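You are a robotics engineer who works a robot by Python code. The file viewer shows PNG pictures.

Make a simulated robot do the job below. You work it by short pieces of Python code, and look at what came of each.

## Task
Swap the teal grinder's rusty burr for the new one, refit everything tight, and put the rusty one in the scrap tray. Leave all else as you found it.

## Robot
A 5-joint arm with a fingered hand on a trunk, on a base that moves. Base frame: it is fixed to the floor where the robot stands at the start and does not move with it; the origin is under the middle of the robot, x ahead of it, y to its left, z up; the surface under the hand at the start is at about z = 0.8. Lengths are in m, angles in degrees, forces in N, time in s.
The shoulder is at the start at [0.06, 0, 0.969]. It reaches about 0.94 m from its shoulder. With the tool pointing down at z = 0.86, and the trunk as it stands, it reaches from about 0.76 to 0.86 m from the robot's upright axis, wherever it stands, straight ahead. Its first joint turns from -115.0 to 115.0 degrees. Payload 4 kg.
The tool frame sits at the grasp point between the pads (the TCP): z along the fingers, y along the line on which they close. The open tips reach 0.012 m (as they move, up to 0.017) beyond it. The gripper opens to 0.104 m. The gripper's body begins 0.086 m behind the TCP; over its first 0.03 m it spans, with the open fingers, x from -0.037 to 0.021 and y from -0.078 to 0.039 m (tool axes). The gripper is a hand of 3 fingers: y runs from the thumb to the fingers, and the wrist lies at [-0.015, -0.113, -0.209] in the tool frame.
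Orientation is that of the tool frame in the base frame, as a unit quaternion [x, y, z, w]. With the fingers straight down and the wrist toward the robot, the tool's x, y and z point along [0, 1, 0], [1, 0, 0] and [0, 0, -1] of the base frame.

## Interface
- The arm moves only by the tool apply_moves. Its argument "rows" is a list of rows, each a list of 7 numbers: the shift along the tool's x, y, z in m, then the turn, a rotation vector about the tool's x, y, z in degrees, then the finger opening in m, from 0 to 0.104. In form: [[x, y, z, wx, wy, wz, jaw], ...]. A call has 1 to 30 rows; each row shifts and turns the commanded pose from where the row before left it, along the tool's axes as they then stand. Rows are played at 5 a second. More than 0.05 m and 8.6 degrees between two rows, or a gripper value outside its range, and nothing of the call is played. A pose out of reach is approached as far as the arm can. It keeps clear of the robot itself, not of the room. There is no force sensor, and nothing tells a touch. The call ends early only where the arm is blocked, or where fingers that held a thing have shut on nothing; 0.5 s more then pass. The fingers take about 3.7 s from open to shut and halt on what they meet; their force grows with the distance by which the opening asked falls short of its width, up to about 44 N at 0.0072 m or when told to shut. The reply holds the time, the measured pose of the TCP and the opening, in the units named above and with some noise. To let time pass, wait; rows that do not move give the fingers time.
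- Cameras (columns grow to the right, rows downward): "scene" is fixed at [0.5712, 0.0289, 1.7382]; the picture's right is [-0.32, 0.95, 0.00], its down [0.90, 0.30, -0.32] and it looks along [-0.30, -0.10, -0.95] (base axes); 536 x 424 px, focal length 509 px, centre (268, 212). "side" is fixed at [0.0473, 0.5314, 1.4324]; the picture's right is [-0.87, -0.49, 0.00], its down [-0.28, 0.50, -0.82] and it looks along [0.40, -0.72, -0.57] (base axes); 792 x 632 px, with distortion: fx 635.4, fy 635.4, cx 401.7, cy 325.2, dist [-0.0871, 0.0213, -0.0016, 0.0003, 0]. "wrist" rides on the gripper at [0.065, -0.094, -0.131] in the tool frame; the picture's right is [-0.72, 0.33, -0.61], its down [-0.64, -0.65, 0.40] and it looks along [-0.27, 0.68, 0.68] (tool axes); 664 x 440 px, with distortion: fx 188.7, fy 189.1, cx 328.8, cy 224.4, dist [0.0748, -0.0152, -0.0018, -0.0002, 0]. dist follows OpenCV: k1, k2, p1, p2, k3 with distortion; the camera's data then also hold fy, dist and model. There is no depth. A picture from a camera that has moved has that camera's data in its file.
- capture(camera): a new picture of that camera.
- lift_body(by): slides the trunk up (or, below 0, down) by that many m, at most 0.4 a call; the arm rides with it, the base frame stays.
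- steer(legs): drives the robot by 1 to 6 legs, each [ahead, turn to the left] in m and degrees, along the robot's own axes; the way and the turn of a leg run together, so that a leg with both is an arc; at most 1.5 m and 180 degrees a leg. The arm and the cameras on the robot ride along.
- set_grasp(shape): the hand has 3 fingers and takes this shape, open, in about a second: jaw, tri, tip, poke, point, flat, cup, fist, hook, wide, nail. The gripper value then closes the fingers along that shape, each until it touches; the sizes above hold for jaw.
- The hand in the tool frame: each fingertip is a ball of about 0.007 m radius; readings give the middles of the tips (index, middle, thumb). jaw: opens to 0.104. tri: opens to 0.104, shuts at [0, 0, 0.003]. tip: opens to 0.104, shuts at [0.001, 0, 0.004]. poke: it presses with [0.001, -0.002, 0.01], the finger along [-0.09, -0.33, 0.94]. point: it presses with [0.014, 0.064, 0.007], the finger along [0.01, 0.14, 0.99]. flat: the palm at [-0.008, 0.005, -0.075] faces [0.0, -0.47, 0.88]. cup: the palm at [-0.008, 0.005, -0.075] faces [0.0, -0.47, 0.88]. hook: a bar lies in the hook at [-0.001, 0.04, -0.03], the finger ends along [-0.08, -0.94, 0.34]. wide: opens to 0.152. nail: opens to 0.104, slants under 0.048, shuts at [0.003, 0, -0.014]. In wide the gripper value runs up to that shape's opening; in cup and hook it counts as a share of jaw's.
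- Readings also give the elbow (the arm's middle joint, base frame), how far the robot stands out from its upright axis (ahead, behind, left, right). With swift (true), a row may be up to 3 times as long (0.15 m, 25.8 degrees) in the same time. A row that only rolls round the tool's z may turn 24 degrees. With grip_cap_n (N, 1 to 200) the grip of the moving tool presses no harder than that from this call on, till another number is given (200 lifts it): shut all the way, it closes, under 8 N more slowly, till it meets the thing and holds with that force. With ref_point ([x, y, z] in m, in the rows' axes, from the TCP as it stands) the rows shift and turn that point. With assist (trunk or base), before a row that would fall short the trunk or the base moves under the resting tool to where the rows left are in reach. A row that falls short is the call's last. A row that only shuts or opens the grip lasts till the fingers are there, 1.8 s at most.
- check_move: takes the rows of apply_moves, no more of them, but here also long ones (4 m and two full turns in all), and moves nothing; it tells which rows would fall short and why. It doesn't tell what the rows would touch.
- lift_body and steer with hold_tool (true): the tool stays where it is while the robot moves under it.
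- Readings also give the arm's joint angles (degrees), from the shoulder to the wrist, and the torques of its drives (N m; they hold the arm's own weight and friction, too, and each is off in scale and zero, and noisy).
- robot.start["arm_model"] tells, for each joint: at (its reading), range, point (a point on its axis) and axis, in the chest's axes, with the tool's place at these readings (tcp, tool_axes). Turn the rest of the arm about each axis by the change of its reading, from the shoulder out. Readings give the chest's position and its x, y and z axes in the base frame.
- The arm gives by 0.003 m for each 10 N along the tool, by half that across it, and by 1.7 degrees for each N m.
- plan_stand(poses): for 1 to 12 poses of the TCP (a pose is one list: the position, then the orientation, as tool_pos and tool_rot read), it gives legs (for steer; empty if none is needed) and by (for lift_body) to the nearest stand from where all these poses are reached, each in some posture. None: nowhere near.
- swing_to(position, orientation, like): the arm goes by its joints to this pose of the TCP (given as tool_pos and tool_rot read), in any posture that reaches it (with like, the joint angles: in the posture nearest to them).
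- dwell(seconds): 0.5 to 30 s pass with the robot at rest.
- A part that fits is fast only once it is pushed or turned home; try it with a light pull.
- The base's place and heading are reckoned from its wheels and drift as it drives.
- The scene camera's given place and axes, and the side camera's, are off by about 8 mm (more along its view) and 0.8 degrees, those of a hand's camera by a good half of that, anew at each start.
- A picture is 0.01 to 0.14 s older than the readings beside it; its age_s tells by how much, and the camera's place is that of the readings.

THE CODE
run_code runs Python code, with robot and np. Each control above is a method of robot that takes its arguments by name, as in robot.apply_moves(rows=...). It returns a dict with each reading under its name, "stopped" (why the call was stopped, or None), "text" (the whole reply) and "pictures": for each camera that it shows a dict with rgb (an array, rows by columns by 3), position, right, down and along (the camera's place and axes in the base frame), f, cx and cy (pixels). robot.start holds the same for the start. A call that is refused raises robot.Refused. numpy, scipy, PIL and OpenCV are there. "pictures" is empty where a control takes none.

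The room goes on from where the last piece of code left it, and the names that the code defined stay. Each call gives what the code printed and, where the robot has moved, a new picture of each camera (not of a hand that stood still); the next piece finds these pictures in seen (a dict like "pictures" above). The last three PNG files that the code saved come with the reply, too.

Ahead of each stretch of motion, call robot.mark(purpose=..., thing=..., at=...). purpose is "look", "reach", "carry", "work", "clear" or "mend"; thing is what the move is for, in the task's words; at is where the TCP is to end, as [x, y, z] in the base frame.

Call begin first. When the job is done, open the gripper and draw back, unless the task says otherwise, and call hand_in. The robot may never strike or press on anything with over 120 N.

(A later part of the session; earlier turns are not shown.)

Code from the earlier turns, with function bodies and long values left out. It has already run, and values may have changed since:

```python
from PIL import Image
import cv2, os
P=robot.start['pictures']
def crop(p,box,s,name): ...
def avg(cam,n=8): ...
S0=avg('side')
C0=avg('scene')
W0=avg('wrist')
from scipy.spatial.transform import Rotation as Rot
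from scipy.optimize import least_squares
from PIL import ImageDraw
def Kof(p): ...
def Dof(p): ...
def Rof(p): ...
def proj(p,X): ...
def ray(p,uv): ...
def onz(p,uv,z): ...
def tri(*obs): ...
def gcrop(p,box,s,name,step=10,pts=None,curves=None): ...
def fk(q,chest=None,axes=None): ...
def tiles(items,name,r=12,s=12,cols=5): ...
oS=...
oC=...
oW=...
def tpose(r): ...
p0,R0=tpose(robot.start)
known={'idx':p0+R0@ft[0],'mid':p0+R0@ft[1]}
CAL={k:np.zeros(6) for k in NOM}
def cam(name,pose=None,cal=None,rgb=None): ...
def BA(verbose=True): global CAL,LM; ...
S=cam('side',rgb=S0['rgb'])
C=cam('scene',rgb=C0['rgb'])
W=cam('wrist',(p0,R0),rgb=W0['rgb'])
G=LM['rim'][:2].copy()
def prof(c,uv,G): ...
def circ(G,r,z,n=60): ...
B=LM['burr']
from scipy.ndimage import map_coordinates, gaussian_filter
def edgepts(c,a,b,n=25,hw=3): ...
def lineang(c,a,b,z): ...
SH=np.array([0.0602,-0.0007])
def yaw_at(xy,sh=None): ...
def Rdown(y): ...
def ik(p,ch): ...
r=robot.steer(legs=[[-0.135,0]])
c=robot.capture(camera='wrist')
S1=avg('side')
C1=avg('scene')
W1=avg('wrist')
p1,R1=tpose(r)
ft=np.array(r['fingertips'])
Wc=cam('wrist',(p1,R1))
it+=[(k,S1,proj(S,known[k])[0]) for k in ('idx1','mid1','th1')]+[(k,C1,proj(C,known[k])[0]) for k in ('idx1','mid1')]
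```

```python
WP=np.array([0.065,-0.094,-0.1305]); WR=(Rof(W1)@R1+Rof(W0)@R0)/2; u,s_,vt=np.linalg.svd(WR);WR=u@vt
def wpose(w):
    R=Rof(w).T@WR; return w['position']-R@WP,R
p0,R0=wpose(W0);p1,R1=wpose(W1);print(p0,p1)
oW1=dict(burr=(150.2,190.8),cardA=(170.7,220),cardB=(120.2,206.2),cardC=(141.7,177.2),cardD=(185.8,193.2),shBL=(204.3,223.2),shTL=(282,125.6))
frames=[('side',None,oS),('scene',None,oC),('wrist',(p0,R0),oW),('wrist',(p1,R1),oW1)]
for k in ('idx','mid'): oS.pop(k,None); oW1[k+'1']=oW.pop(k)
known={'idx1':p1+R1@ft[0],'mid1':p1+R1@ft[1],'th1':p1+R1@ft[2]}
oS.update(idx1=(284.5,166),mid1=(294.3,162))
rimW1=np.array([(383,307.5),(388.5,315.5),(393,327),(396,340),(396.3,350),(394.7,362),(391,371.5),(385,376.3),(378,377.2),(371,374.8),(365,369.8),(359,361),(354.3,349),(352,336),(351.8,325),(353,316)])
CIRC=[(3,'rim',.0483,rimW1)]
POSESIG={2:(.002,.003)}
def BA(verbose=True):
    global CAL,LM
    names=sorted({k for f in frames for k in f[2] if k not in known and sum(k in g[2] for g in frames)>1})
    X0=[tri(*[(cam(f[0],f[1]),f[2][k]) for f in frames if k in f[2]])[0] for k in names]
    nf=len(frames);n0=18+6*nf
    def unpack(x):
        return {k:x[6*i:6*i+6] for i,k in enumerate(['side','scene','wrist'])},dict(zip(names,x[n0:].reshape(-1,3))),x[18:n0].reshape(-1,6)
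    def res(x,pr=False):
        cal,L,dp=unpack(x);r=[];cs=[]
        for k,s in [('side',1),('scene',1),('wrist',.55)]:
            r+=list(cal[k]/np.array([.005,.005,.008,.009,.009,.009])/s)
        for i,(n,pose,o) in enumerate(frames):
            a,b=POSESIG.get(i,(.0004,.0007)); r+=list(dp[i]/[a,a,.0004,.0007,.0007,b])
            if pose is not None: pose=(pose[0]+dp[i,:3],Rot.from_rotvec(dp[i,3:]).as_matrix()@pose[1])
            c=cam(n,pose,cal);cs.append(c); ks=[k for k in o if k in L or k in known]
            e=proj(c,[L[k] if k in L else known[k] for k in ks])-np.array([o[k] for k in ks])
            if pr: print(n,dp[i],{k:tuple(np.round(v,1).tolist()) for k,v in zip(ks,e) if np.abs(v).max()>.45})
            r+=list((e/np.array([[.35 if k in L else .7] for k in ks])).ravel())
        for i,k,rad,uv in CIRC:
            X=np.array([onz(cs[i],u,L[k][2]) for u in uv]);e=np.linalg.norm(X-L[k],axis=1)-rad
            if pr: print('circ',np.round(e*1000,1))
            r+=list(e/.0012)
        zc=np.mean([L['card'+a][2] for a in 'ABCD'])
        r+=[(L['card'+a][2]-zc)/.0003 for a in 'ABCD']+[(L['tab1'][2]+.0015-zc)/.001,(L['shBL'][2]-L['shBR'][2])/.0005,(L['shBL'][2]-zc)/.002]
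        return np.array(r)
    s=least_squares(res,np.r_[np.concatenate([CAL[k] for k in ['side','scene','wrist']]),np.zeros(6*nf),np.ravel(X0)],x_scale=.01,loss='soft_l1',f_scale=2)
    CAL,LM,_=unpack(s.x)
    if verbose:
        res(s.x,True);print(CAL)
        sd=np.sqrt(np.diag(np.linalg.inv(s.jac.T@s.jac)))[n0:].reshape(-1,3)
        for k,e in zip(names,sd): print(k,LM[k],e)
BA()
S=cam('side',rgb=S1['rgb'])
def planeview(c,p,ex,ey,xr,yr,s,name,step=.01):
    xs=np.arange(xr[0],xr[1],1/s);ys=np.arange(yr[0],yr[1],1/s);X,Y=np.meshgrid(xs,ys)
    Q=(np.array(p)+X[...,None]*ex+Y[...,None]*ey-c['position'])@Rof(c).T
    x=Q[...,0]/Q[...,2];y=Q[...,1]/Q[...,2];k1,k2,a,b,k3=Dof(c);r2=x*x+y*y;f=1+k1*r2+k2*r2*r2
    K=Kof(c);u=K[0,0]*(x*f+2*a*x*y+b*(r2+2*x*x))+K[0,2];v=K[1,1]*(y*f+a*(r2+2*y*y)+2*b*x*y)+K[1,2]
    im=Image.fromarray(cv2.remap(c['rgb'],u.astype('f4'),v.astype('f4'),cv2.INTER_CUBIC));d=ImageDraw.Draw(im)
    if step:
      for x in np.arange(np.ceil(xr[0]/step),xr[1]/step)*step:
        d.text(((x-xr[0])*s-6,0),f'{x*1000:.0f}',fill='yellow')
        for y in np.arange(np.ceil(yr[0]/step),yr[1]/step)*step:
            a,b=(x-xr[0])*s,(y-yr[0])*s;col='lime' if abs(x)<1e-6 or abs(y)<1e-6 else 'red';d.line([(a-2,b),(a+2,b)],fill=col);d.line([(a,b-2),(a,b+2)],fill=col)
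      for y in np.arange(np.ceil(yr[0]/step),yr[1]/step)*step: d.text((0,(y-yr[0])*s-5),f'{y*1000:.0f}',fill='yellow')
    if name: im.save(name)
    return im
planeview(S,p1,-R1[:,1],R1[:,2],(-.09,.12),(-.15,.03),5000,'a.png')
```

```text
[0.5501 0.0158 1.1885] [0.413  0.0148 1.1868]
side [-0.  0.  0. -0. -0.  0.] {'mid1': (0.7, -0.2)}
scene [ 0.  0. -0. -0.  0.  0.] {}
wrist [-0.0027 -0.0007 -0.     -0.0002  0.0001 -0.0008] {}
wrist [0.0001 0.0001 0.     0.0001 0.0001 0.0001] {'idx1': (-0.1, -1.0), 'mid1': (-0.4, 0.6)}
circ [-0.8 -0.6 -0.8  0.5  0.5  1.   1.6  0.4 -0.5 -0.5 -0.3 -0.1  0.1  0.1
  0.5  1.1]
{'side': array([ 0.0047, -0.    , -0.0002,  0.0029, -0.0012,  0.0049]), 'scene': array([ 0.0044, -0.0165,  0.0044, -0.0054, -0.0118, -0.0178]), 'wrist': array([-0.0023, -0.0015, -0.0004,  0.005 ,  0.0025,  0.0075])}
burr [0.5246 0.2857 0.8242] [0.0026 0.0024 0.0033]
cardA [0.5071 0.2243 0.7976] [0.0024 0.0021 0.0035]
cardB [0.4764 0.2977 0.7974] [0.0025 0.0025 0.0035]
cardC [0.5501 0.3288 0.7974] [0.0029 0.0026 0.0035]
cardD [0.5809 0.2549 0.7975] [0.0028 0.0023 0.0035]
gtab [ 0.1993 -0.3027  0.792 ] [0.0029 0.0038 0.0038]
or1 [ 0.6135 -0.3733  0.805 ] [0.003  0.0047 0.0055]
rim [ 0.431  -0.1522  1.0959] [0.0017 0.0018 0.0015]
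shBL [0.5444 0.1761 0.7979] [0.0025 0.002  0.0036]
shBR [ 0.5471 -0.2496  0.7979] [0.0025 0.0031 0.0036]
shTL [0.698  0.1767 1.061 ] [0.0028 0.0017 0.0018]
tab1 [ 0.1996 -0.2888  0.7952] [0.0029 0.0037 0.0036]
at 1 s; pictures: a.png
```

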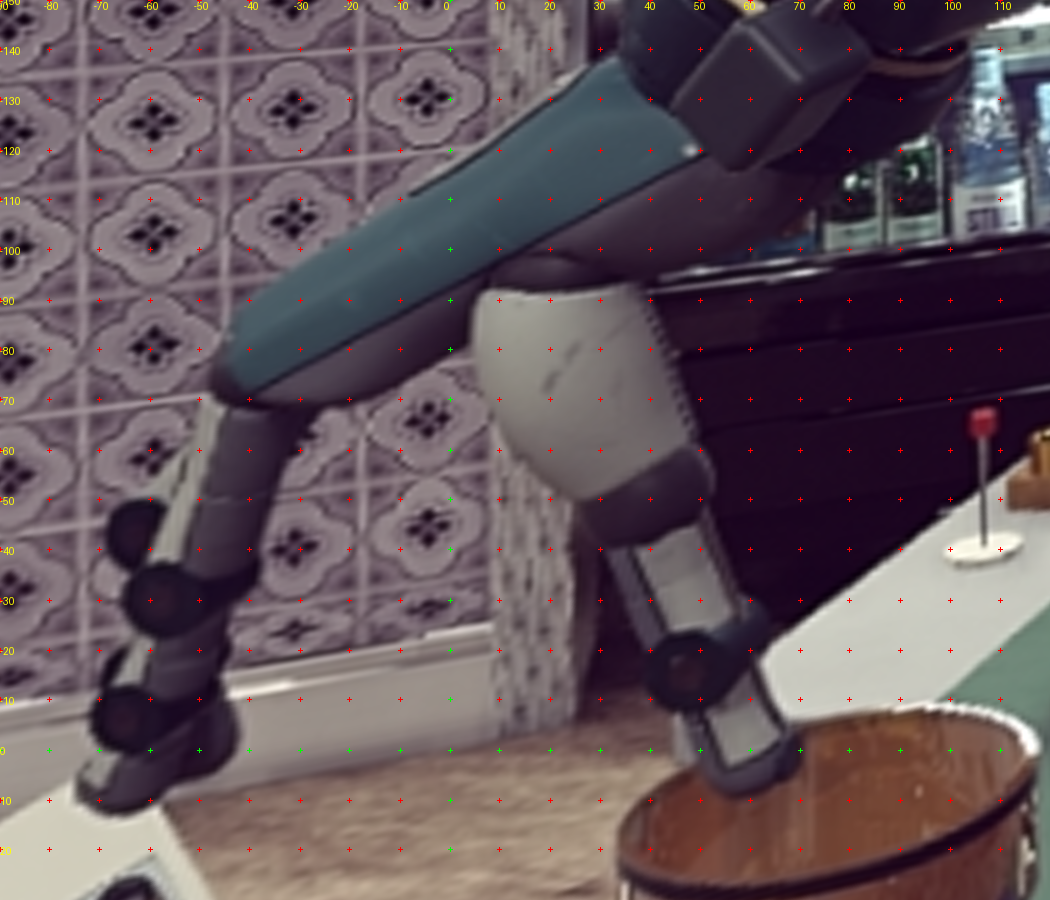

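```python
SH=np.array([-0.077,-0.001])
G=LM['rim'][:2].copy()
CP,CR=p1.copy(),R1.copy(); JAW=0.104
def over(xy,z,off=(-0.002,0)):
    """TCP that puts the tool point off over xy"""
    p=np.array([xy[0],xy[1],z],float)
    for i in range(3):
        R=Rdown(yaw_at(p));p=np.array([xy[0],xy[1],z])-R@np.array([off[0],off[1],0])
    return p
def path(wps,v=.04,acc=.012,rad=.04,vend=None):
    pts=[CP.copy()]+[np.array(w,float) for w in wps];d=[pts[0]]
    for i in range(1,len(pts)-1):
        a,b,c=pts[i-1:i+2];la,lc=np.linalg.norm(a-b),np.linalg.norm(c-b)
        A=b+(a-b)/la*min(rad,la*.5);Cc=b+(c-b)/lc*min(rad,lc*.5)
        d+=[(1-t)**2*A+2*t*(1-t)*b+t*t*Cc for t in np.linspace(0,1,15)]
    d=np.array(d+[pts[-1]]);s=np.r_[0,np.cumsum(np.linalg.norm(np.diff(d,axis=0),axis=1))];L=s[-1]
    if L<1e-6: return [pts[-1]]
    ss=np.linspace(0,L,2001);m=(ss[1:]+ss[:-1])/2
    vv=np.minimum(v,np.minimum(np.sqrt(2*acc*m),np.sqrt(2*(vend or acc)*(L-m))))
    t=np.r_[0,np.cumsum(np.diff(ss)/vv)];n=max(1,int(np.ceil(t[-1]-.05)))
    q=np.interp(np.linspace(0,t[-1],n+1)[1:],t,ss)
    return list(np.array([np.interp(q,s,d[:,k]) for k in range(3)]).T)
def mkrows(pts,jaws):
    p,R=CP.copy(),CR.copy();rows=[]
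    for q,j in zip(pts,jaws):
        Rn=Rdown(yaw_at(q));rows.append([float(x) for x in (*(R.T@(q-p)),*np.degrees(Rot.from_matrix(R.T@Rn).as_rotvec()),j)]);p,R=q,Rn
    return rows,p,R
LOG=[]
def report(r):
    global MP,MR,last
    last=r
    w=r['pictures'].get('wrist') or robot.capture(camera='wrist')['pictures']['wrist']
    MP,MR=wpose(w);LOG.append((CP.copy(),MP.copy(),MR.copy(),{k:v for k,v in r.items() if k!='pictures'}))
    print('t',r['time_s'],'cmd',CP,'cam-cmd',np.round((MP-CP)*1000,1),'tp-cmd',np.round((np.array(r['tool_pos'])-CP)*1000,1),'rot',np.round(np.degrees(Rot.from_matrix(CR.T@MR).as_rotvec()),2),'w',r['width'],'tq',np.array(r['joint torques'])[[0,1,3,5,6]],'trunk',r['trunk travel left (down, up)'][0],'STOP:'+str(r['stopped']) if r['stopped'] else '')
    if r['stopped'] or 'short' in r['text']: print(r['text'])
def go(wps,jaw=None,cap=None,**kw):
    global CP,CR,JAW
    pts=path(wps,**kw);j=JAW if jaw is None else jaw
    rows,p,R=mkrows(pts,[j]*len(pts));assert len(rows)<=30,len(rows)
    t=robot.check_move(rows=rows)['text'];assert 'every row' in t,t
    r=robot.apply_moves(rows=rows,**({'grip_cap_n':cap} if cap else {}));CP,CR,JAW=p,R,j;report(r);return r
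def grip(j,cap=None,n=1):
    global JAW
    r=robot.apply_moves(rows=[[0,0,0,0,0,0,j]]*n,**({'grip_cap_n':cap} if cap else {}));JAW=j;report(r);print(r['fingertips']);return r
def mark(pu,th,at): robot.mark(purpose=pu,thing=th,at=[round(float(x),4) for x in at])
T=over(G,1.118)
mark('reach',"teal grinder's hopper",T)
r=robot.set_grasp(shape='wide');JAW=.152;report(r);print(r['fingertips'])
r=go([over(G,1.16),T],jaw=.12);print(r['text'])
```

```text
t 2.3 cmd [0.413  0.0148 1.1868] cam-cmd [-0.3  0.5  3.9] tp-cmd [-0.1  1.8  1.1] rot [-0.09 -0.02  0.09] w 0.1506 tq [  0.02 -10.25  -7.36  -0.53   0.02] trunk -0.482 
[[0.0064, 0.0815, -0.0133], [-0.0113, 0.0824, -0.0125], [-0.001, -0.0832, -0.0135]]
t 4.5 cmd [ 0.4316 -0.1503  1.118 ] cam-cmd [-0.6  0.   1.5] tp-cmd [-1.5  1.   1.4] rot [-0.28 -0.12 -0.19] w 0.1217 tq [ -0.44 -11.37  -7.56  -0.56   0.07] trunk -0.482 
time_s: 4.5
tool_pos: [0.4301, -0.1493, 1.1194]
tool_rot: [0.808, 0.589, 0.0, 0.001]
width: 0.1217
shape: wide
fingertips: [[0.0061, 0.0656, -0.0021], [-0.0111, 0.0675, -0.0004], [-0.0001, -0.0688, -0.0017]]
joint angles: [18.0, 3.7, 0.0, 88.5, 0.0, 50.6, -0.2]
joint torques: [-0.44, -11.37, 0.01, -7.56, -0.02, -0.56, 0.07]
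elbow: [-0.0208, -0.0161, 1.3024]
joints allow a turn about the tool's z of: [0.0, 0.0]
trunk travel left (down, up): [-0.482, 0.508]
robot x, y, heading: [-0.1352, -0.0032, -0.1]
stands out: [0.645, 0.286, 0.326, 0.326]
chest position: [-0.1379, -0.0004, 0.9688]
chest axes: [[1.0, 0.0002, 0.0], [-0.0002, 1.0, 0.0], [0.0, 0.0, 1.0]]
at 5 s; pictures: scene, wrist, side
```

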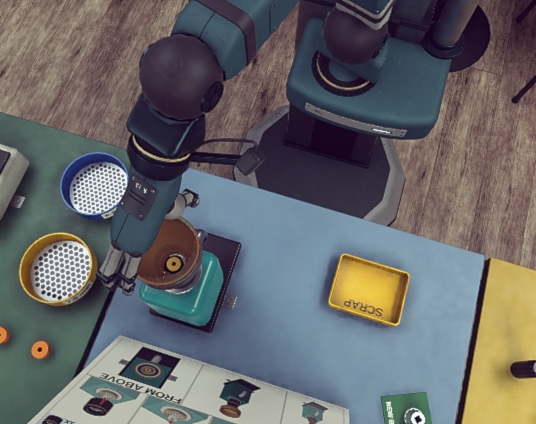

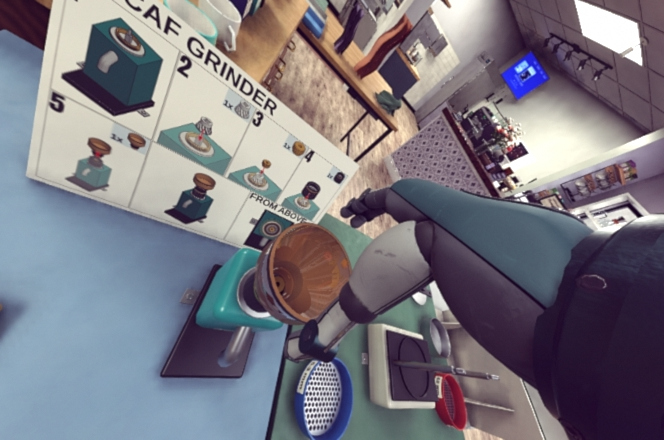

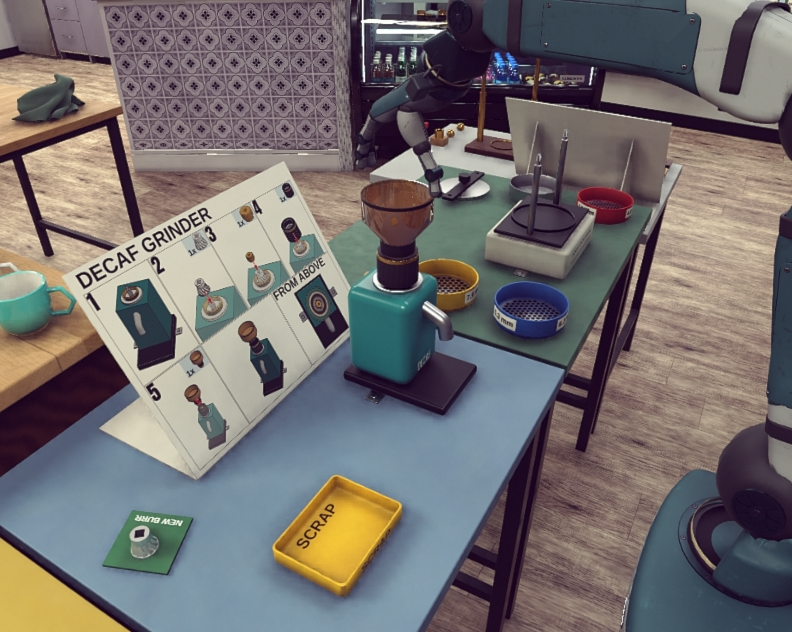

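```python
CH=np.array([-0.1373,0.,0.9688])
def fkr(r): return fk(r['joint angles'],CH,np.eye(3))[:2]
for cp,mp,mr,rr in LOG:
    p,R=fkr(rr);print((p-cp)*1000,np.degrees(Rot.from_matrix(R.T@mr).as_rotvec()),rr['chest position'])
def best():
    return .6*fkr(last)[0]+.2*MP+.2*np.array(last['tool_pos']),MR
def look(n=6):
    global S,C,W
    S=cam('side',rgb=avg('side',n)['rgb']);C=cam('scene',rgb=avg('scene',n)['rgb']);W=cam('wrist',best(),rgb=avg('wrist',n)['rgb'])
look();p2,R2=best();W2=W
ft2=p2+np.array(last['fingertips'])@R2.T
gcrop(W,(215,190,385,370),6,'a.png',curves=[proj(W,circ(G,.0483,LM['rim'][2]))],pts=proj(W,ft2))
tiles([(k,W,proj(W,LM[k])[0]) for k in ('shBL',)]+[('shTR',W,(360,165)),('shTR',S,(284,161)),('shTR',S0,(284,161))]+[(str(i),S,proj(S,ft2[i])[0]) for i in range(3)]+[(str(i),C,proj(C,ft2[i])[0]) for i in range(3)],'b.png')
crop(W,(20,0,370,260),4,'c.png')
```

```text
[-0.3668  1.1081  2.5534] [ 0.0187 -0.0711  0.0056] [-0.1379, -0.0004, 0.9688]
[-1.0163  0.9519  2.0234] [-0.0859 -0.006  -0.0214] [-0.1379, -0.0004, 0.9688]
at 5 s; pictures: a.png, b.png, c.png
```

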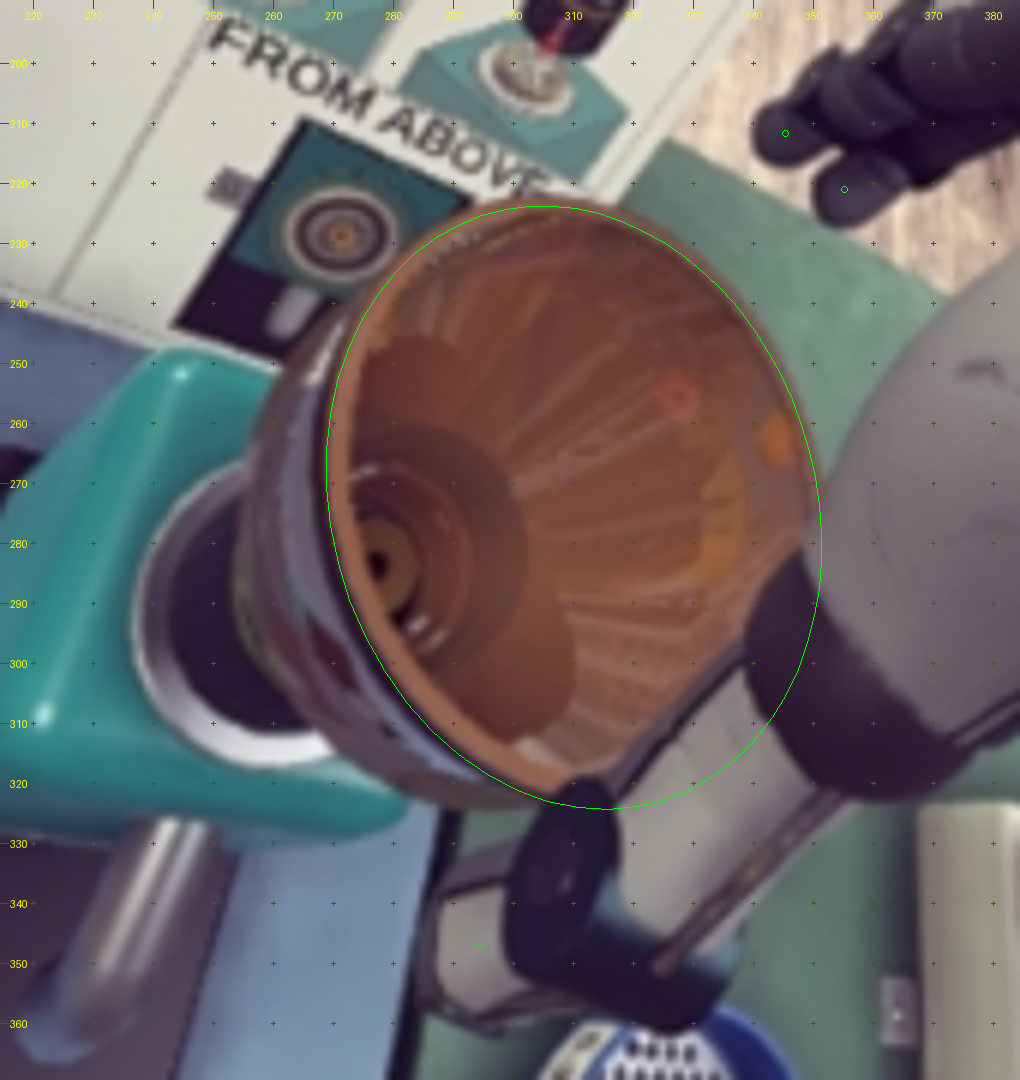

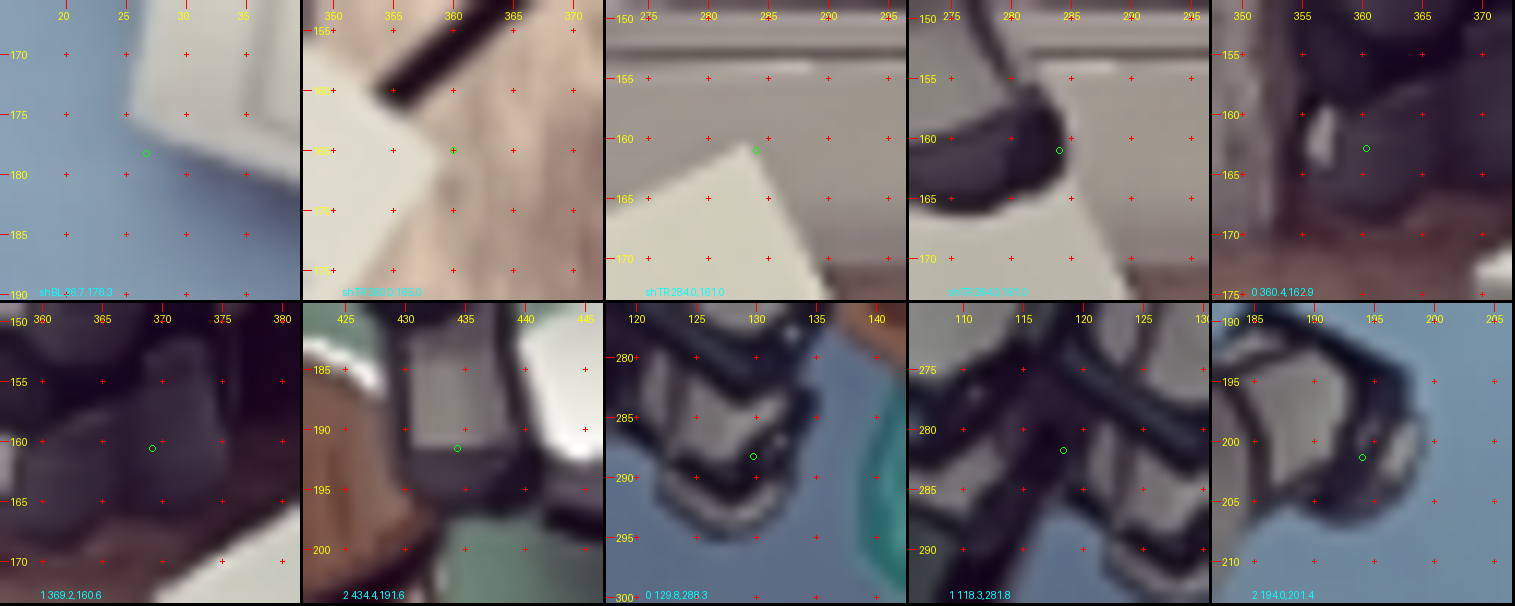

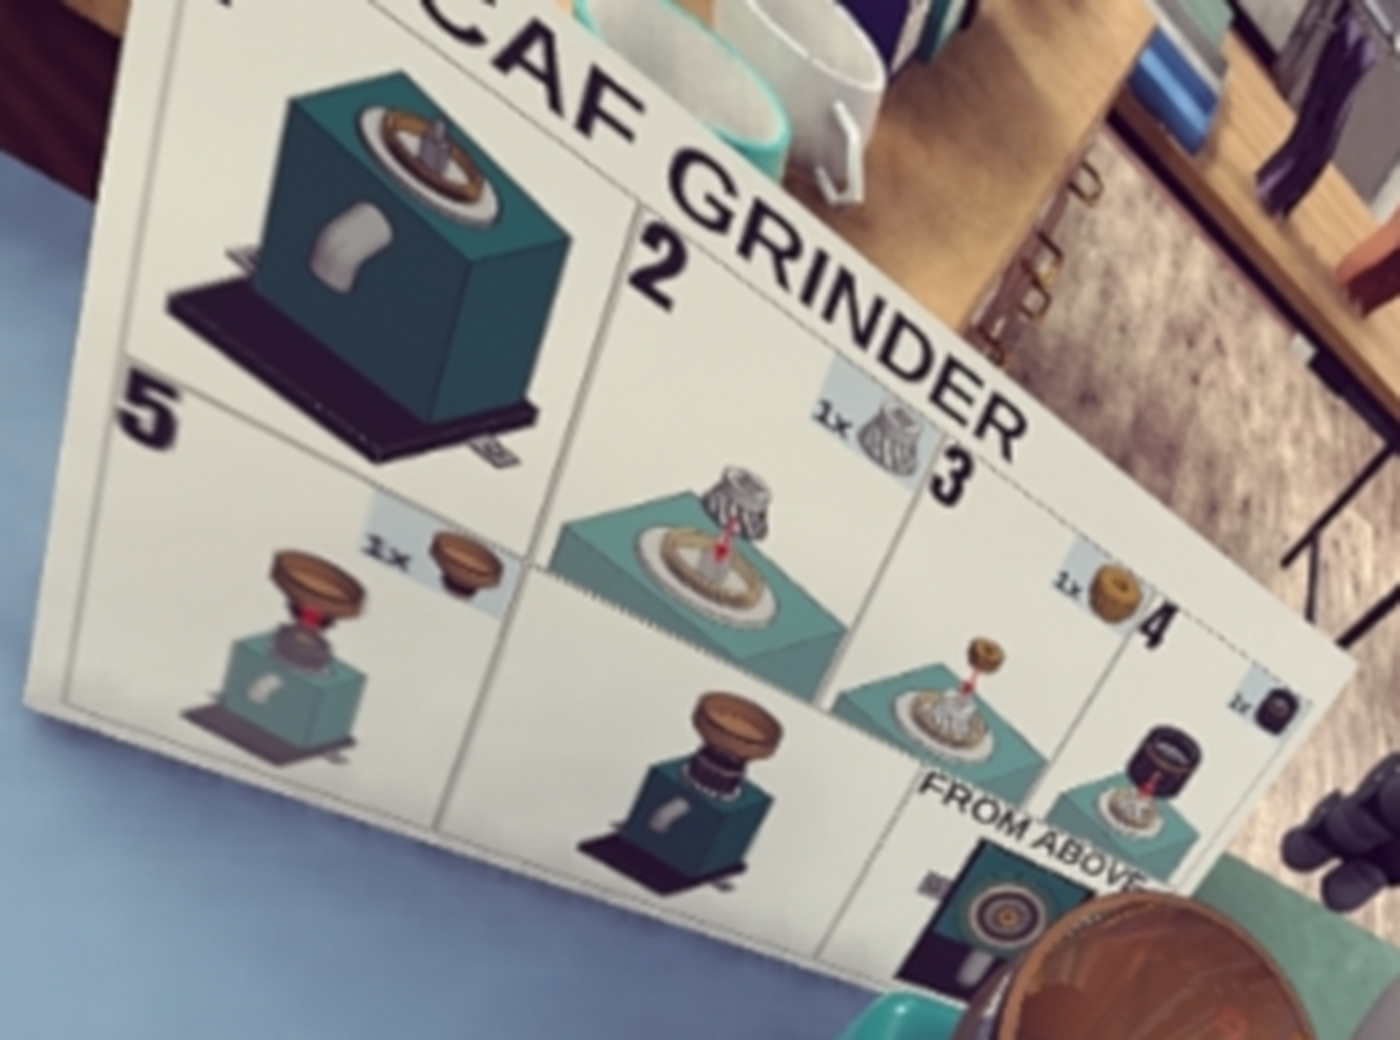

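```python
CP=CP+np.array([-.0005,.0008,.0019]); SH=CH[:2]+[.06,0]
p1n=np.array([0.4129,0.0157,1.1882]);frames[3]=('wrist',(p1n,R1),oW1)
for k in ('idx1','mid1','th1'): known[k]=known[k]+p1n-p1
p1=p1n
known.update(idx2=ft2[0],mid2=ft2[1],th2=ft2[2])
oW2=dict(shBL=(25.3,176.2),shTR=(359.2,165.6),idx2=(345.2,211.9),mid2=(355.6,221.4),nut=(277.3,283.3))
oS.update(shTR=(283.2,160.2),th2=(434.8,191.5));oC.update(nut=(173.2,263.4),th2=(193.3,201.4))
frames.append(('wrist',(p2,R2),oW2))
CIRC.append((4,'rim',.0483,np.array([(306,222),(318,223.6),(330,229.8),(340,240),(346,251),(350,264),(296,223.5),(284,230.3),(273,244.5),(269.3,262),(270.3,281),(275,296.5),(283,309),(293,318),(303,322.3)])))
BA()
```

```text
side [0. 0. 0. 0. 0. 0.] {'mid1': (0.6, -0.3), 'th2': (0.4, 1.2)}
scene [-0. -0.  0.  0. -0.  0.] {}
wrist [-0.0029  0.0008  0.0002 -0.      0.0001 -0.001 ] {}
wrist [ 0.0002  0.     -0.      0.     -0.0002 -0.0001] {'idx1': (-0.1, -1.0), 'mid1': (-0.3, 0.8)}
wrist [-0.0001  0.     -0.0002 -0.0001  0.0002  0.0002] {'idx2': (0.5, -0.3)}
circ [-1.  -0.7 -0.9  0.5  0.6  1.   1.6  0.4 -0.6 -0.6 -0.4 -0.2  0.   0.
  0.4  0.9]
circ [-0.1  1.   2.   2.1  0.9 -0.2 -0.4 -0.7 -0.3 -0.6 -0.1  0.8  1.1  1.2
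  0.7]
{'side': array([ 0.0044, -0.0016,  0.0021,  0.0027, -0.0006,  0.0063]), 'scene': array([ 0.0069, -0.0163,  0.0059, -0.0053, -0.0091, -0.0168]), 'wrist': array([-0.0025, -0.0015,  0.0001,  0.0048,  0.0014,  0.0105])}
burr [0.5239 0.2847 0.8268] [0.002  0.0015 0.0021]
cardA [0.5066 0.2236 0.8002] [0.0019 0.0014 0.0022]
cardB [0.476  0.2965 0.8   ] [0.002  0.0015 0.0022]
cardC [0.5492 0.3276 0.8   ] [0.0023 0.0016 0.0023]
cardD [0.58   0.2541 0.8001] [0.0022 0.0015 0.0022]
gtab [ 0.2009 -0.3017  0.795 ] [0.0014 0.0025 0.0025]
nut [ 0.4316 -0.1505  1.0121] [0.0008 0.001  0.0019]
or1 [ 0.6137 -0.3716  0.8073] [0.0021 0.0037 0.0045]
rim [ 0.4313 -0.1507  1.0984] [0.0007 0.0008 0.0008]
shBL [0.5438 0.1757 0.8007] [0.0019 0.0014 0.0021]
shBR [ 0.5473 -0.2481  0.8006] [0.0016 0.0022 0.0022]
shTL [0.6958 0.1771 1.063 ] [0.002  0.0013 0.0013]
shTR [ 0.6963 -0.2424  1.0648] [0.0033 0.0027 0.0021]
tab1 [ 0.2012 -0.288   0.798 ] [0.0014 0.0024 0.0023]
at 5 s; pictures: none, as the robot has not moved
```

```python
G=np.array([.4314,-.1506])
TH=over(G,1.089)
mark('reach',"teal grinder's hopper",TH)
go([TH]);grip(.08,cap=30,n=2)
def view(z0=-.05,z1=.13,w=.08,s=5000):
    look();p,R=best()
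    planeview(S,p,-np.cross([0,0,1],(p-S['position'])*[1,1,0])/np.linalg.norm((p-S['position'])[:2]),np.array([0,0,-1.]),(-w,w),(z0,z1),s,'a.png')
    gcrop(W,(225,190,385,370),6,'b.png')
view();SH0,WH0=S,W
```

```text
t 5.7 cmd [ 0.432  -0.1487  1.089 ] cam-cmd [-0.5  0.2 -1.1] tp-cmd [-0.1 -0.4  0.2] rot [-0.1  -0.13 -0.26] w 0.1217 tq [ -0.08 -11.87  -7.65  -0.54   0.04] trunk -0.482 
t 7.2 cmd [ 0.432  -0.1487  1.089 ] cam-cmd [-0.4  0.5 -0.5] tp-cmd [-0.4  0.4 -0.1] rot [-0.14 -0.13 -0.28] w 0.0882 tq [  0.48 -10.72  -7.18  -0.31  -0.03] trunk -0.482 
[[0.0067, 0.049, 0.0043], [-0.011, 0.0499, 0.004], [-0.0002, -0.0543, 0.003]]
at 7 s; pictures: scene, wrist, side, a.png, b.png
```

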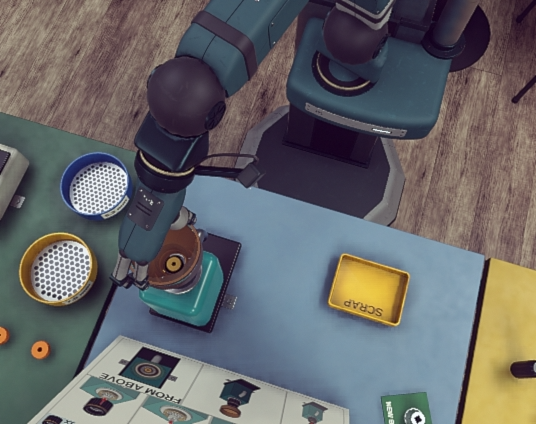

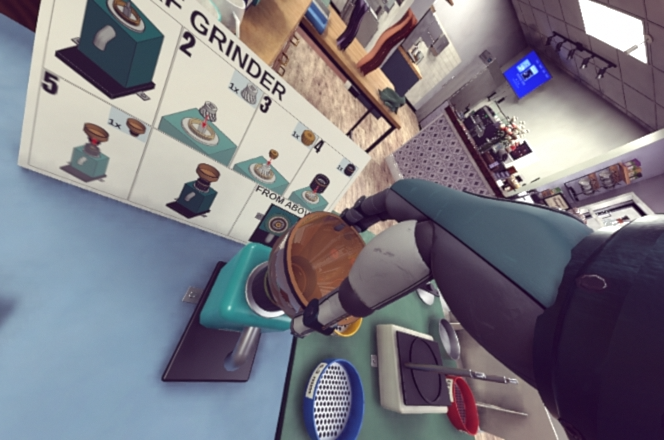

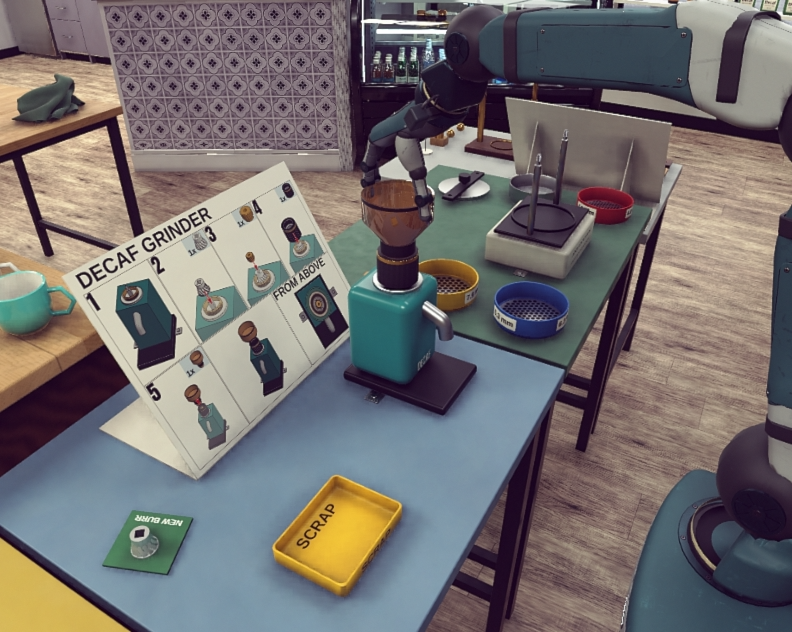

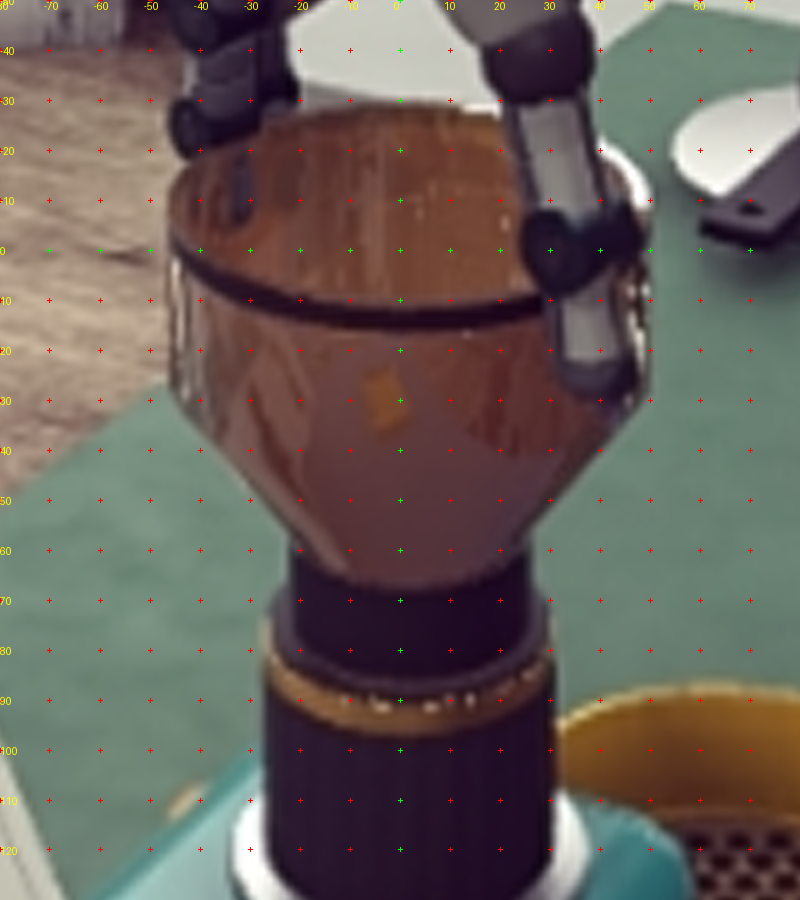

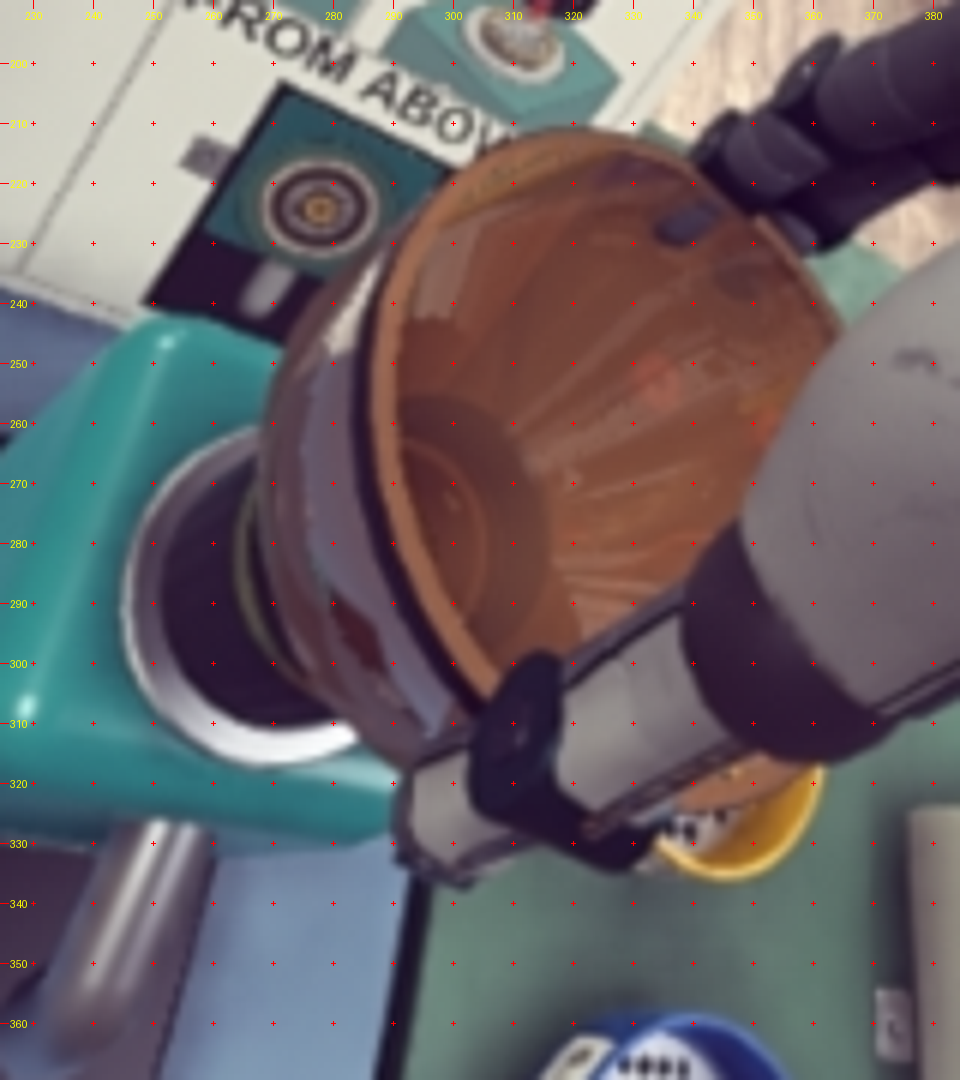

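```python
mark('work',"teal grinder's hopper",TH+[0,0,.009])
go([TH+[0,0,.009]],v=.003);print(last['fingertips'],fkr(last)[0]-CP)
view()
```

```text
t 8.3 cmd [ 0.432  -0.1487  1.098 ] cam-cmd [-0.2 -0.3  0.1] tp-cmd [ 0.7 -0.6 -0.2] rot [-0.23 -0.07 -0.19] w 0.0882 tq [  0.03 -12.09  -8.26  -0.51   0.04] trunk -0.482 
[[0.0067, 0.049, 0.0043], [-0.011, 0.0499, 0.004], [-0.0002, -0.0543, 0.003]] [ 0.0001 -0.0001 -0.001 ]
at 8 s; pictures: scene, wrist, side, a.png, b.png
```

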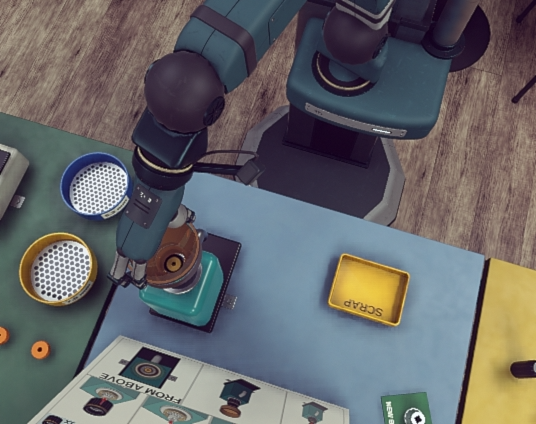

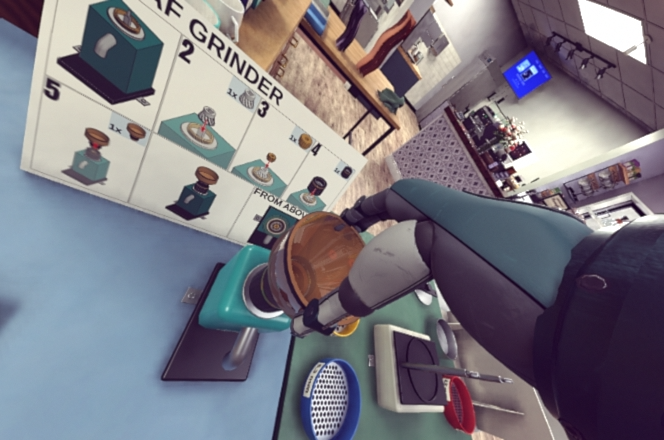

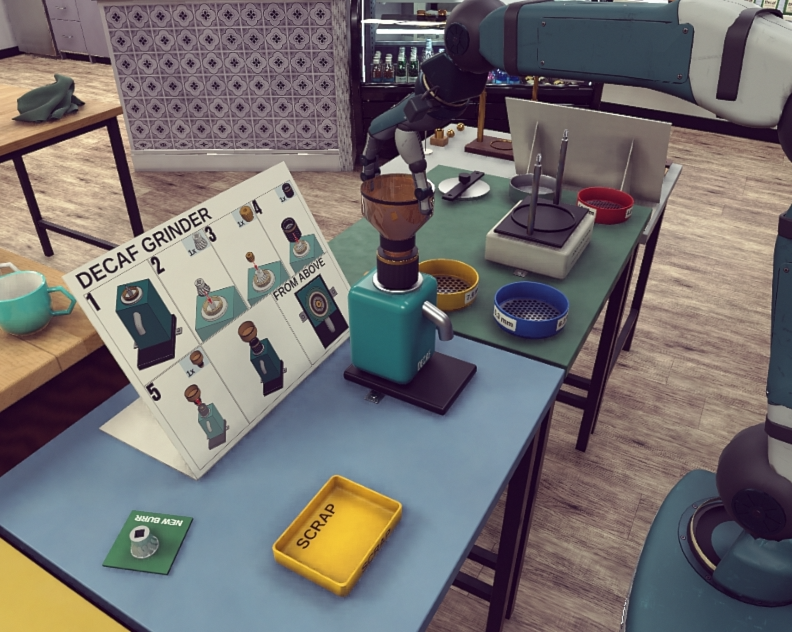

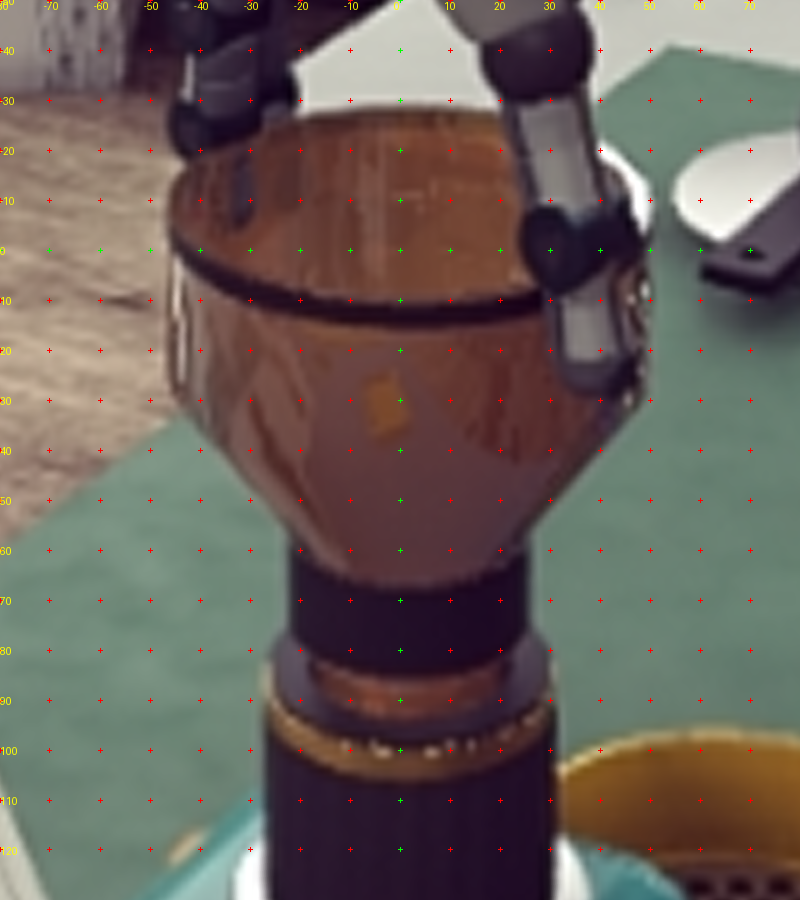

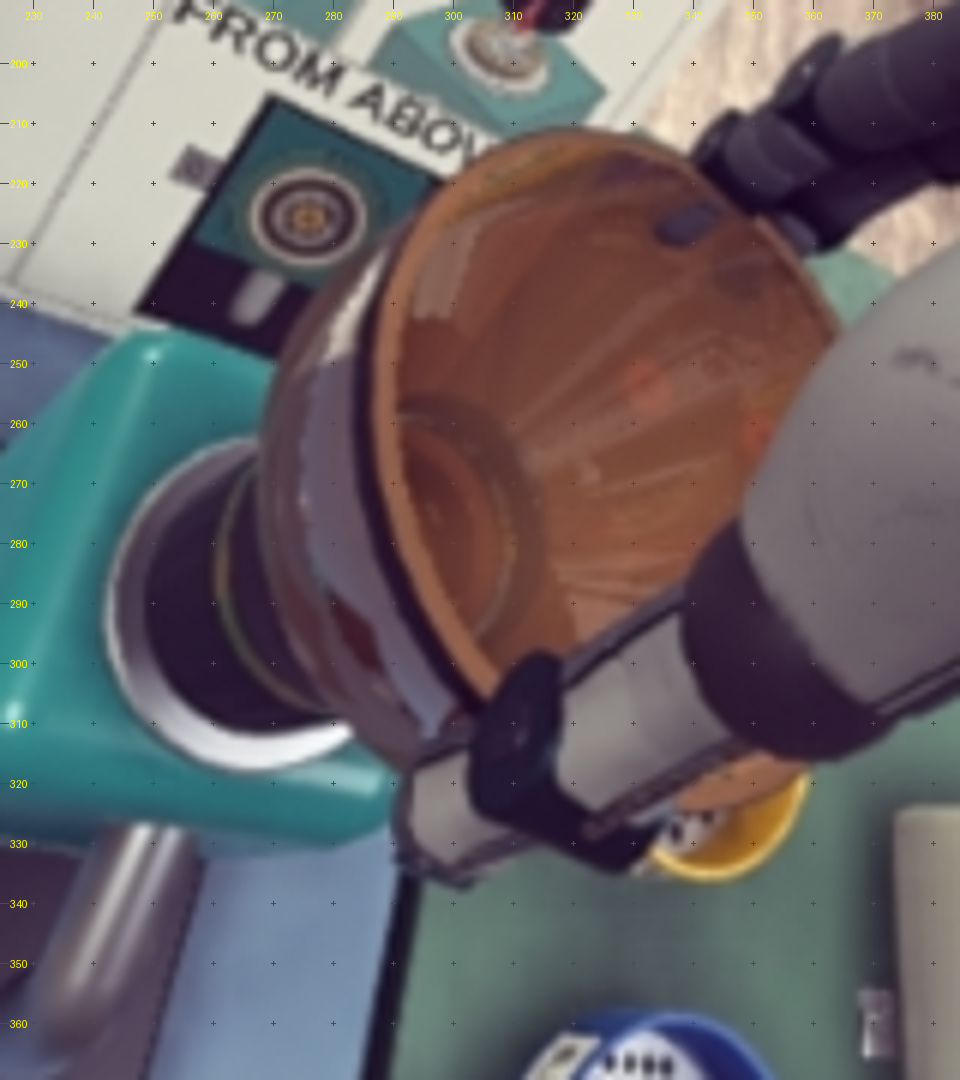

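```python
PH=np.array([.465,.115])
T=over(PH,.915)
mark('carry',"teal grinder's hopper",over(PH,.884))
go([TH+[0,0,.055],over([.45,0.0],1.135),over(PH,1.03),T],rad=.06)
view()
```

```text
t 11.6 cmd [0.4646 0.117  0.915 ] cam-cmd [-0.8 -0.5  1.6] tp-cmd [-0.6  0.7  0.8] rot [-0.25 -0.01 -0.03] w 0.0955 tq [  0.15 -15.74  -7.15  -0.6    0.04] trunk -0.482
at 12 s; pictures: scene, wrist, side, a.png, b.png
```

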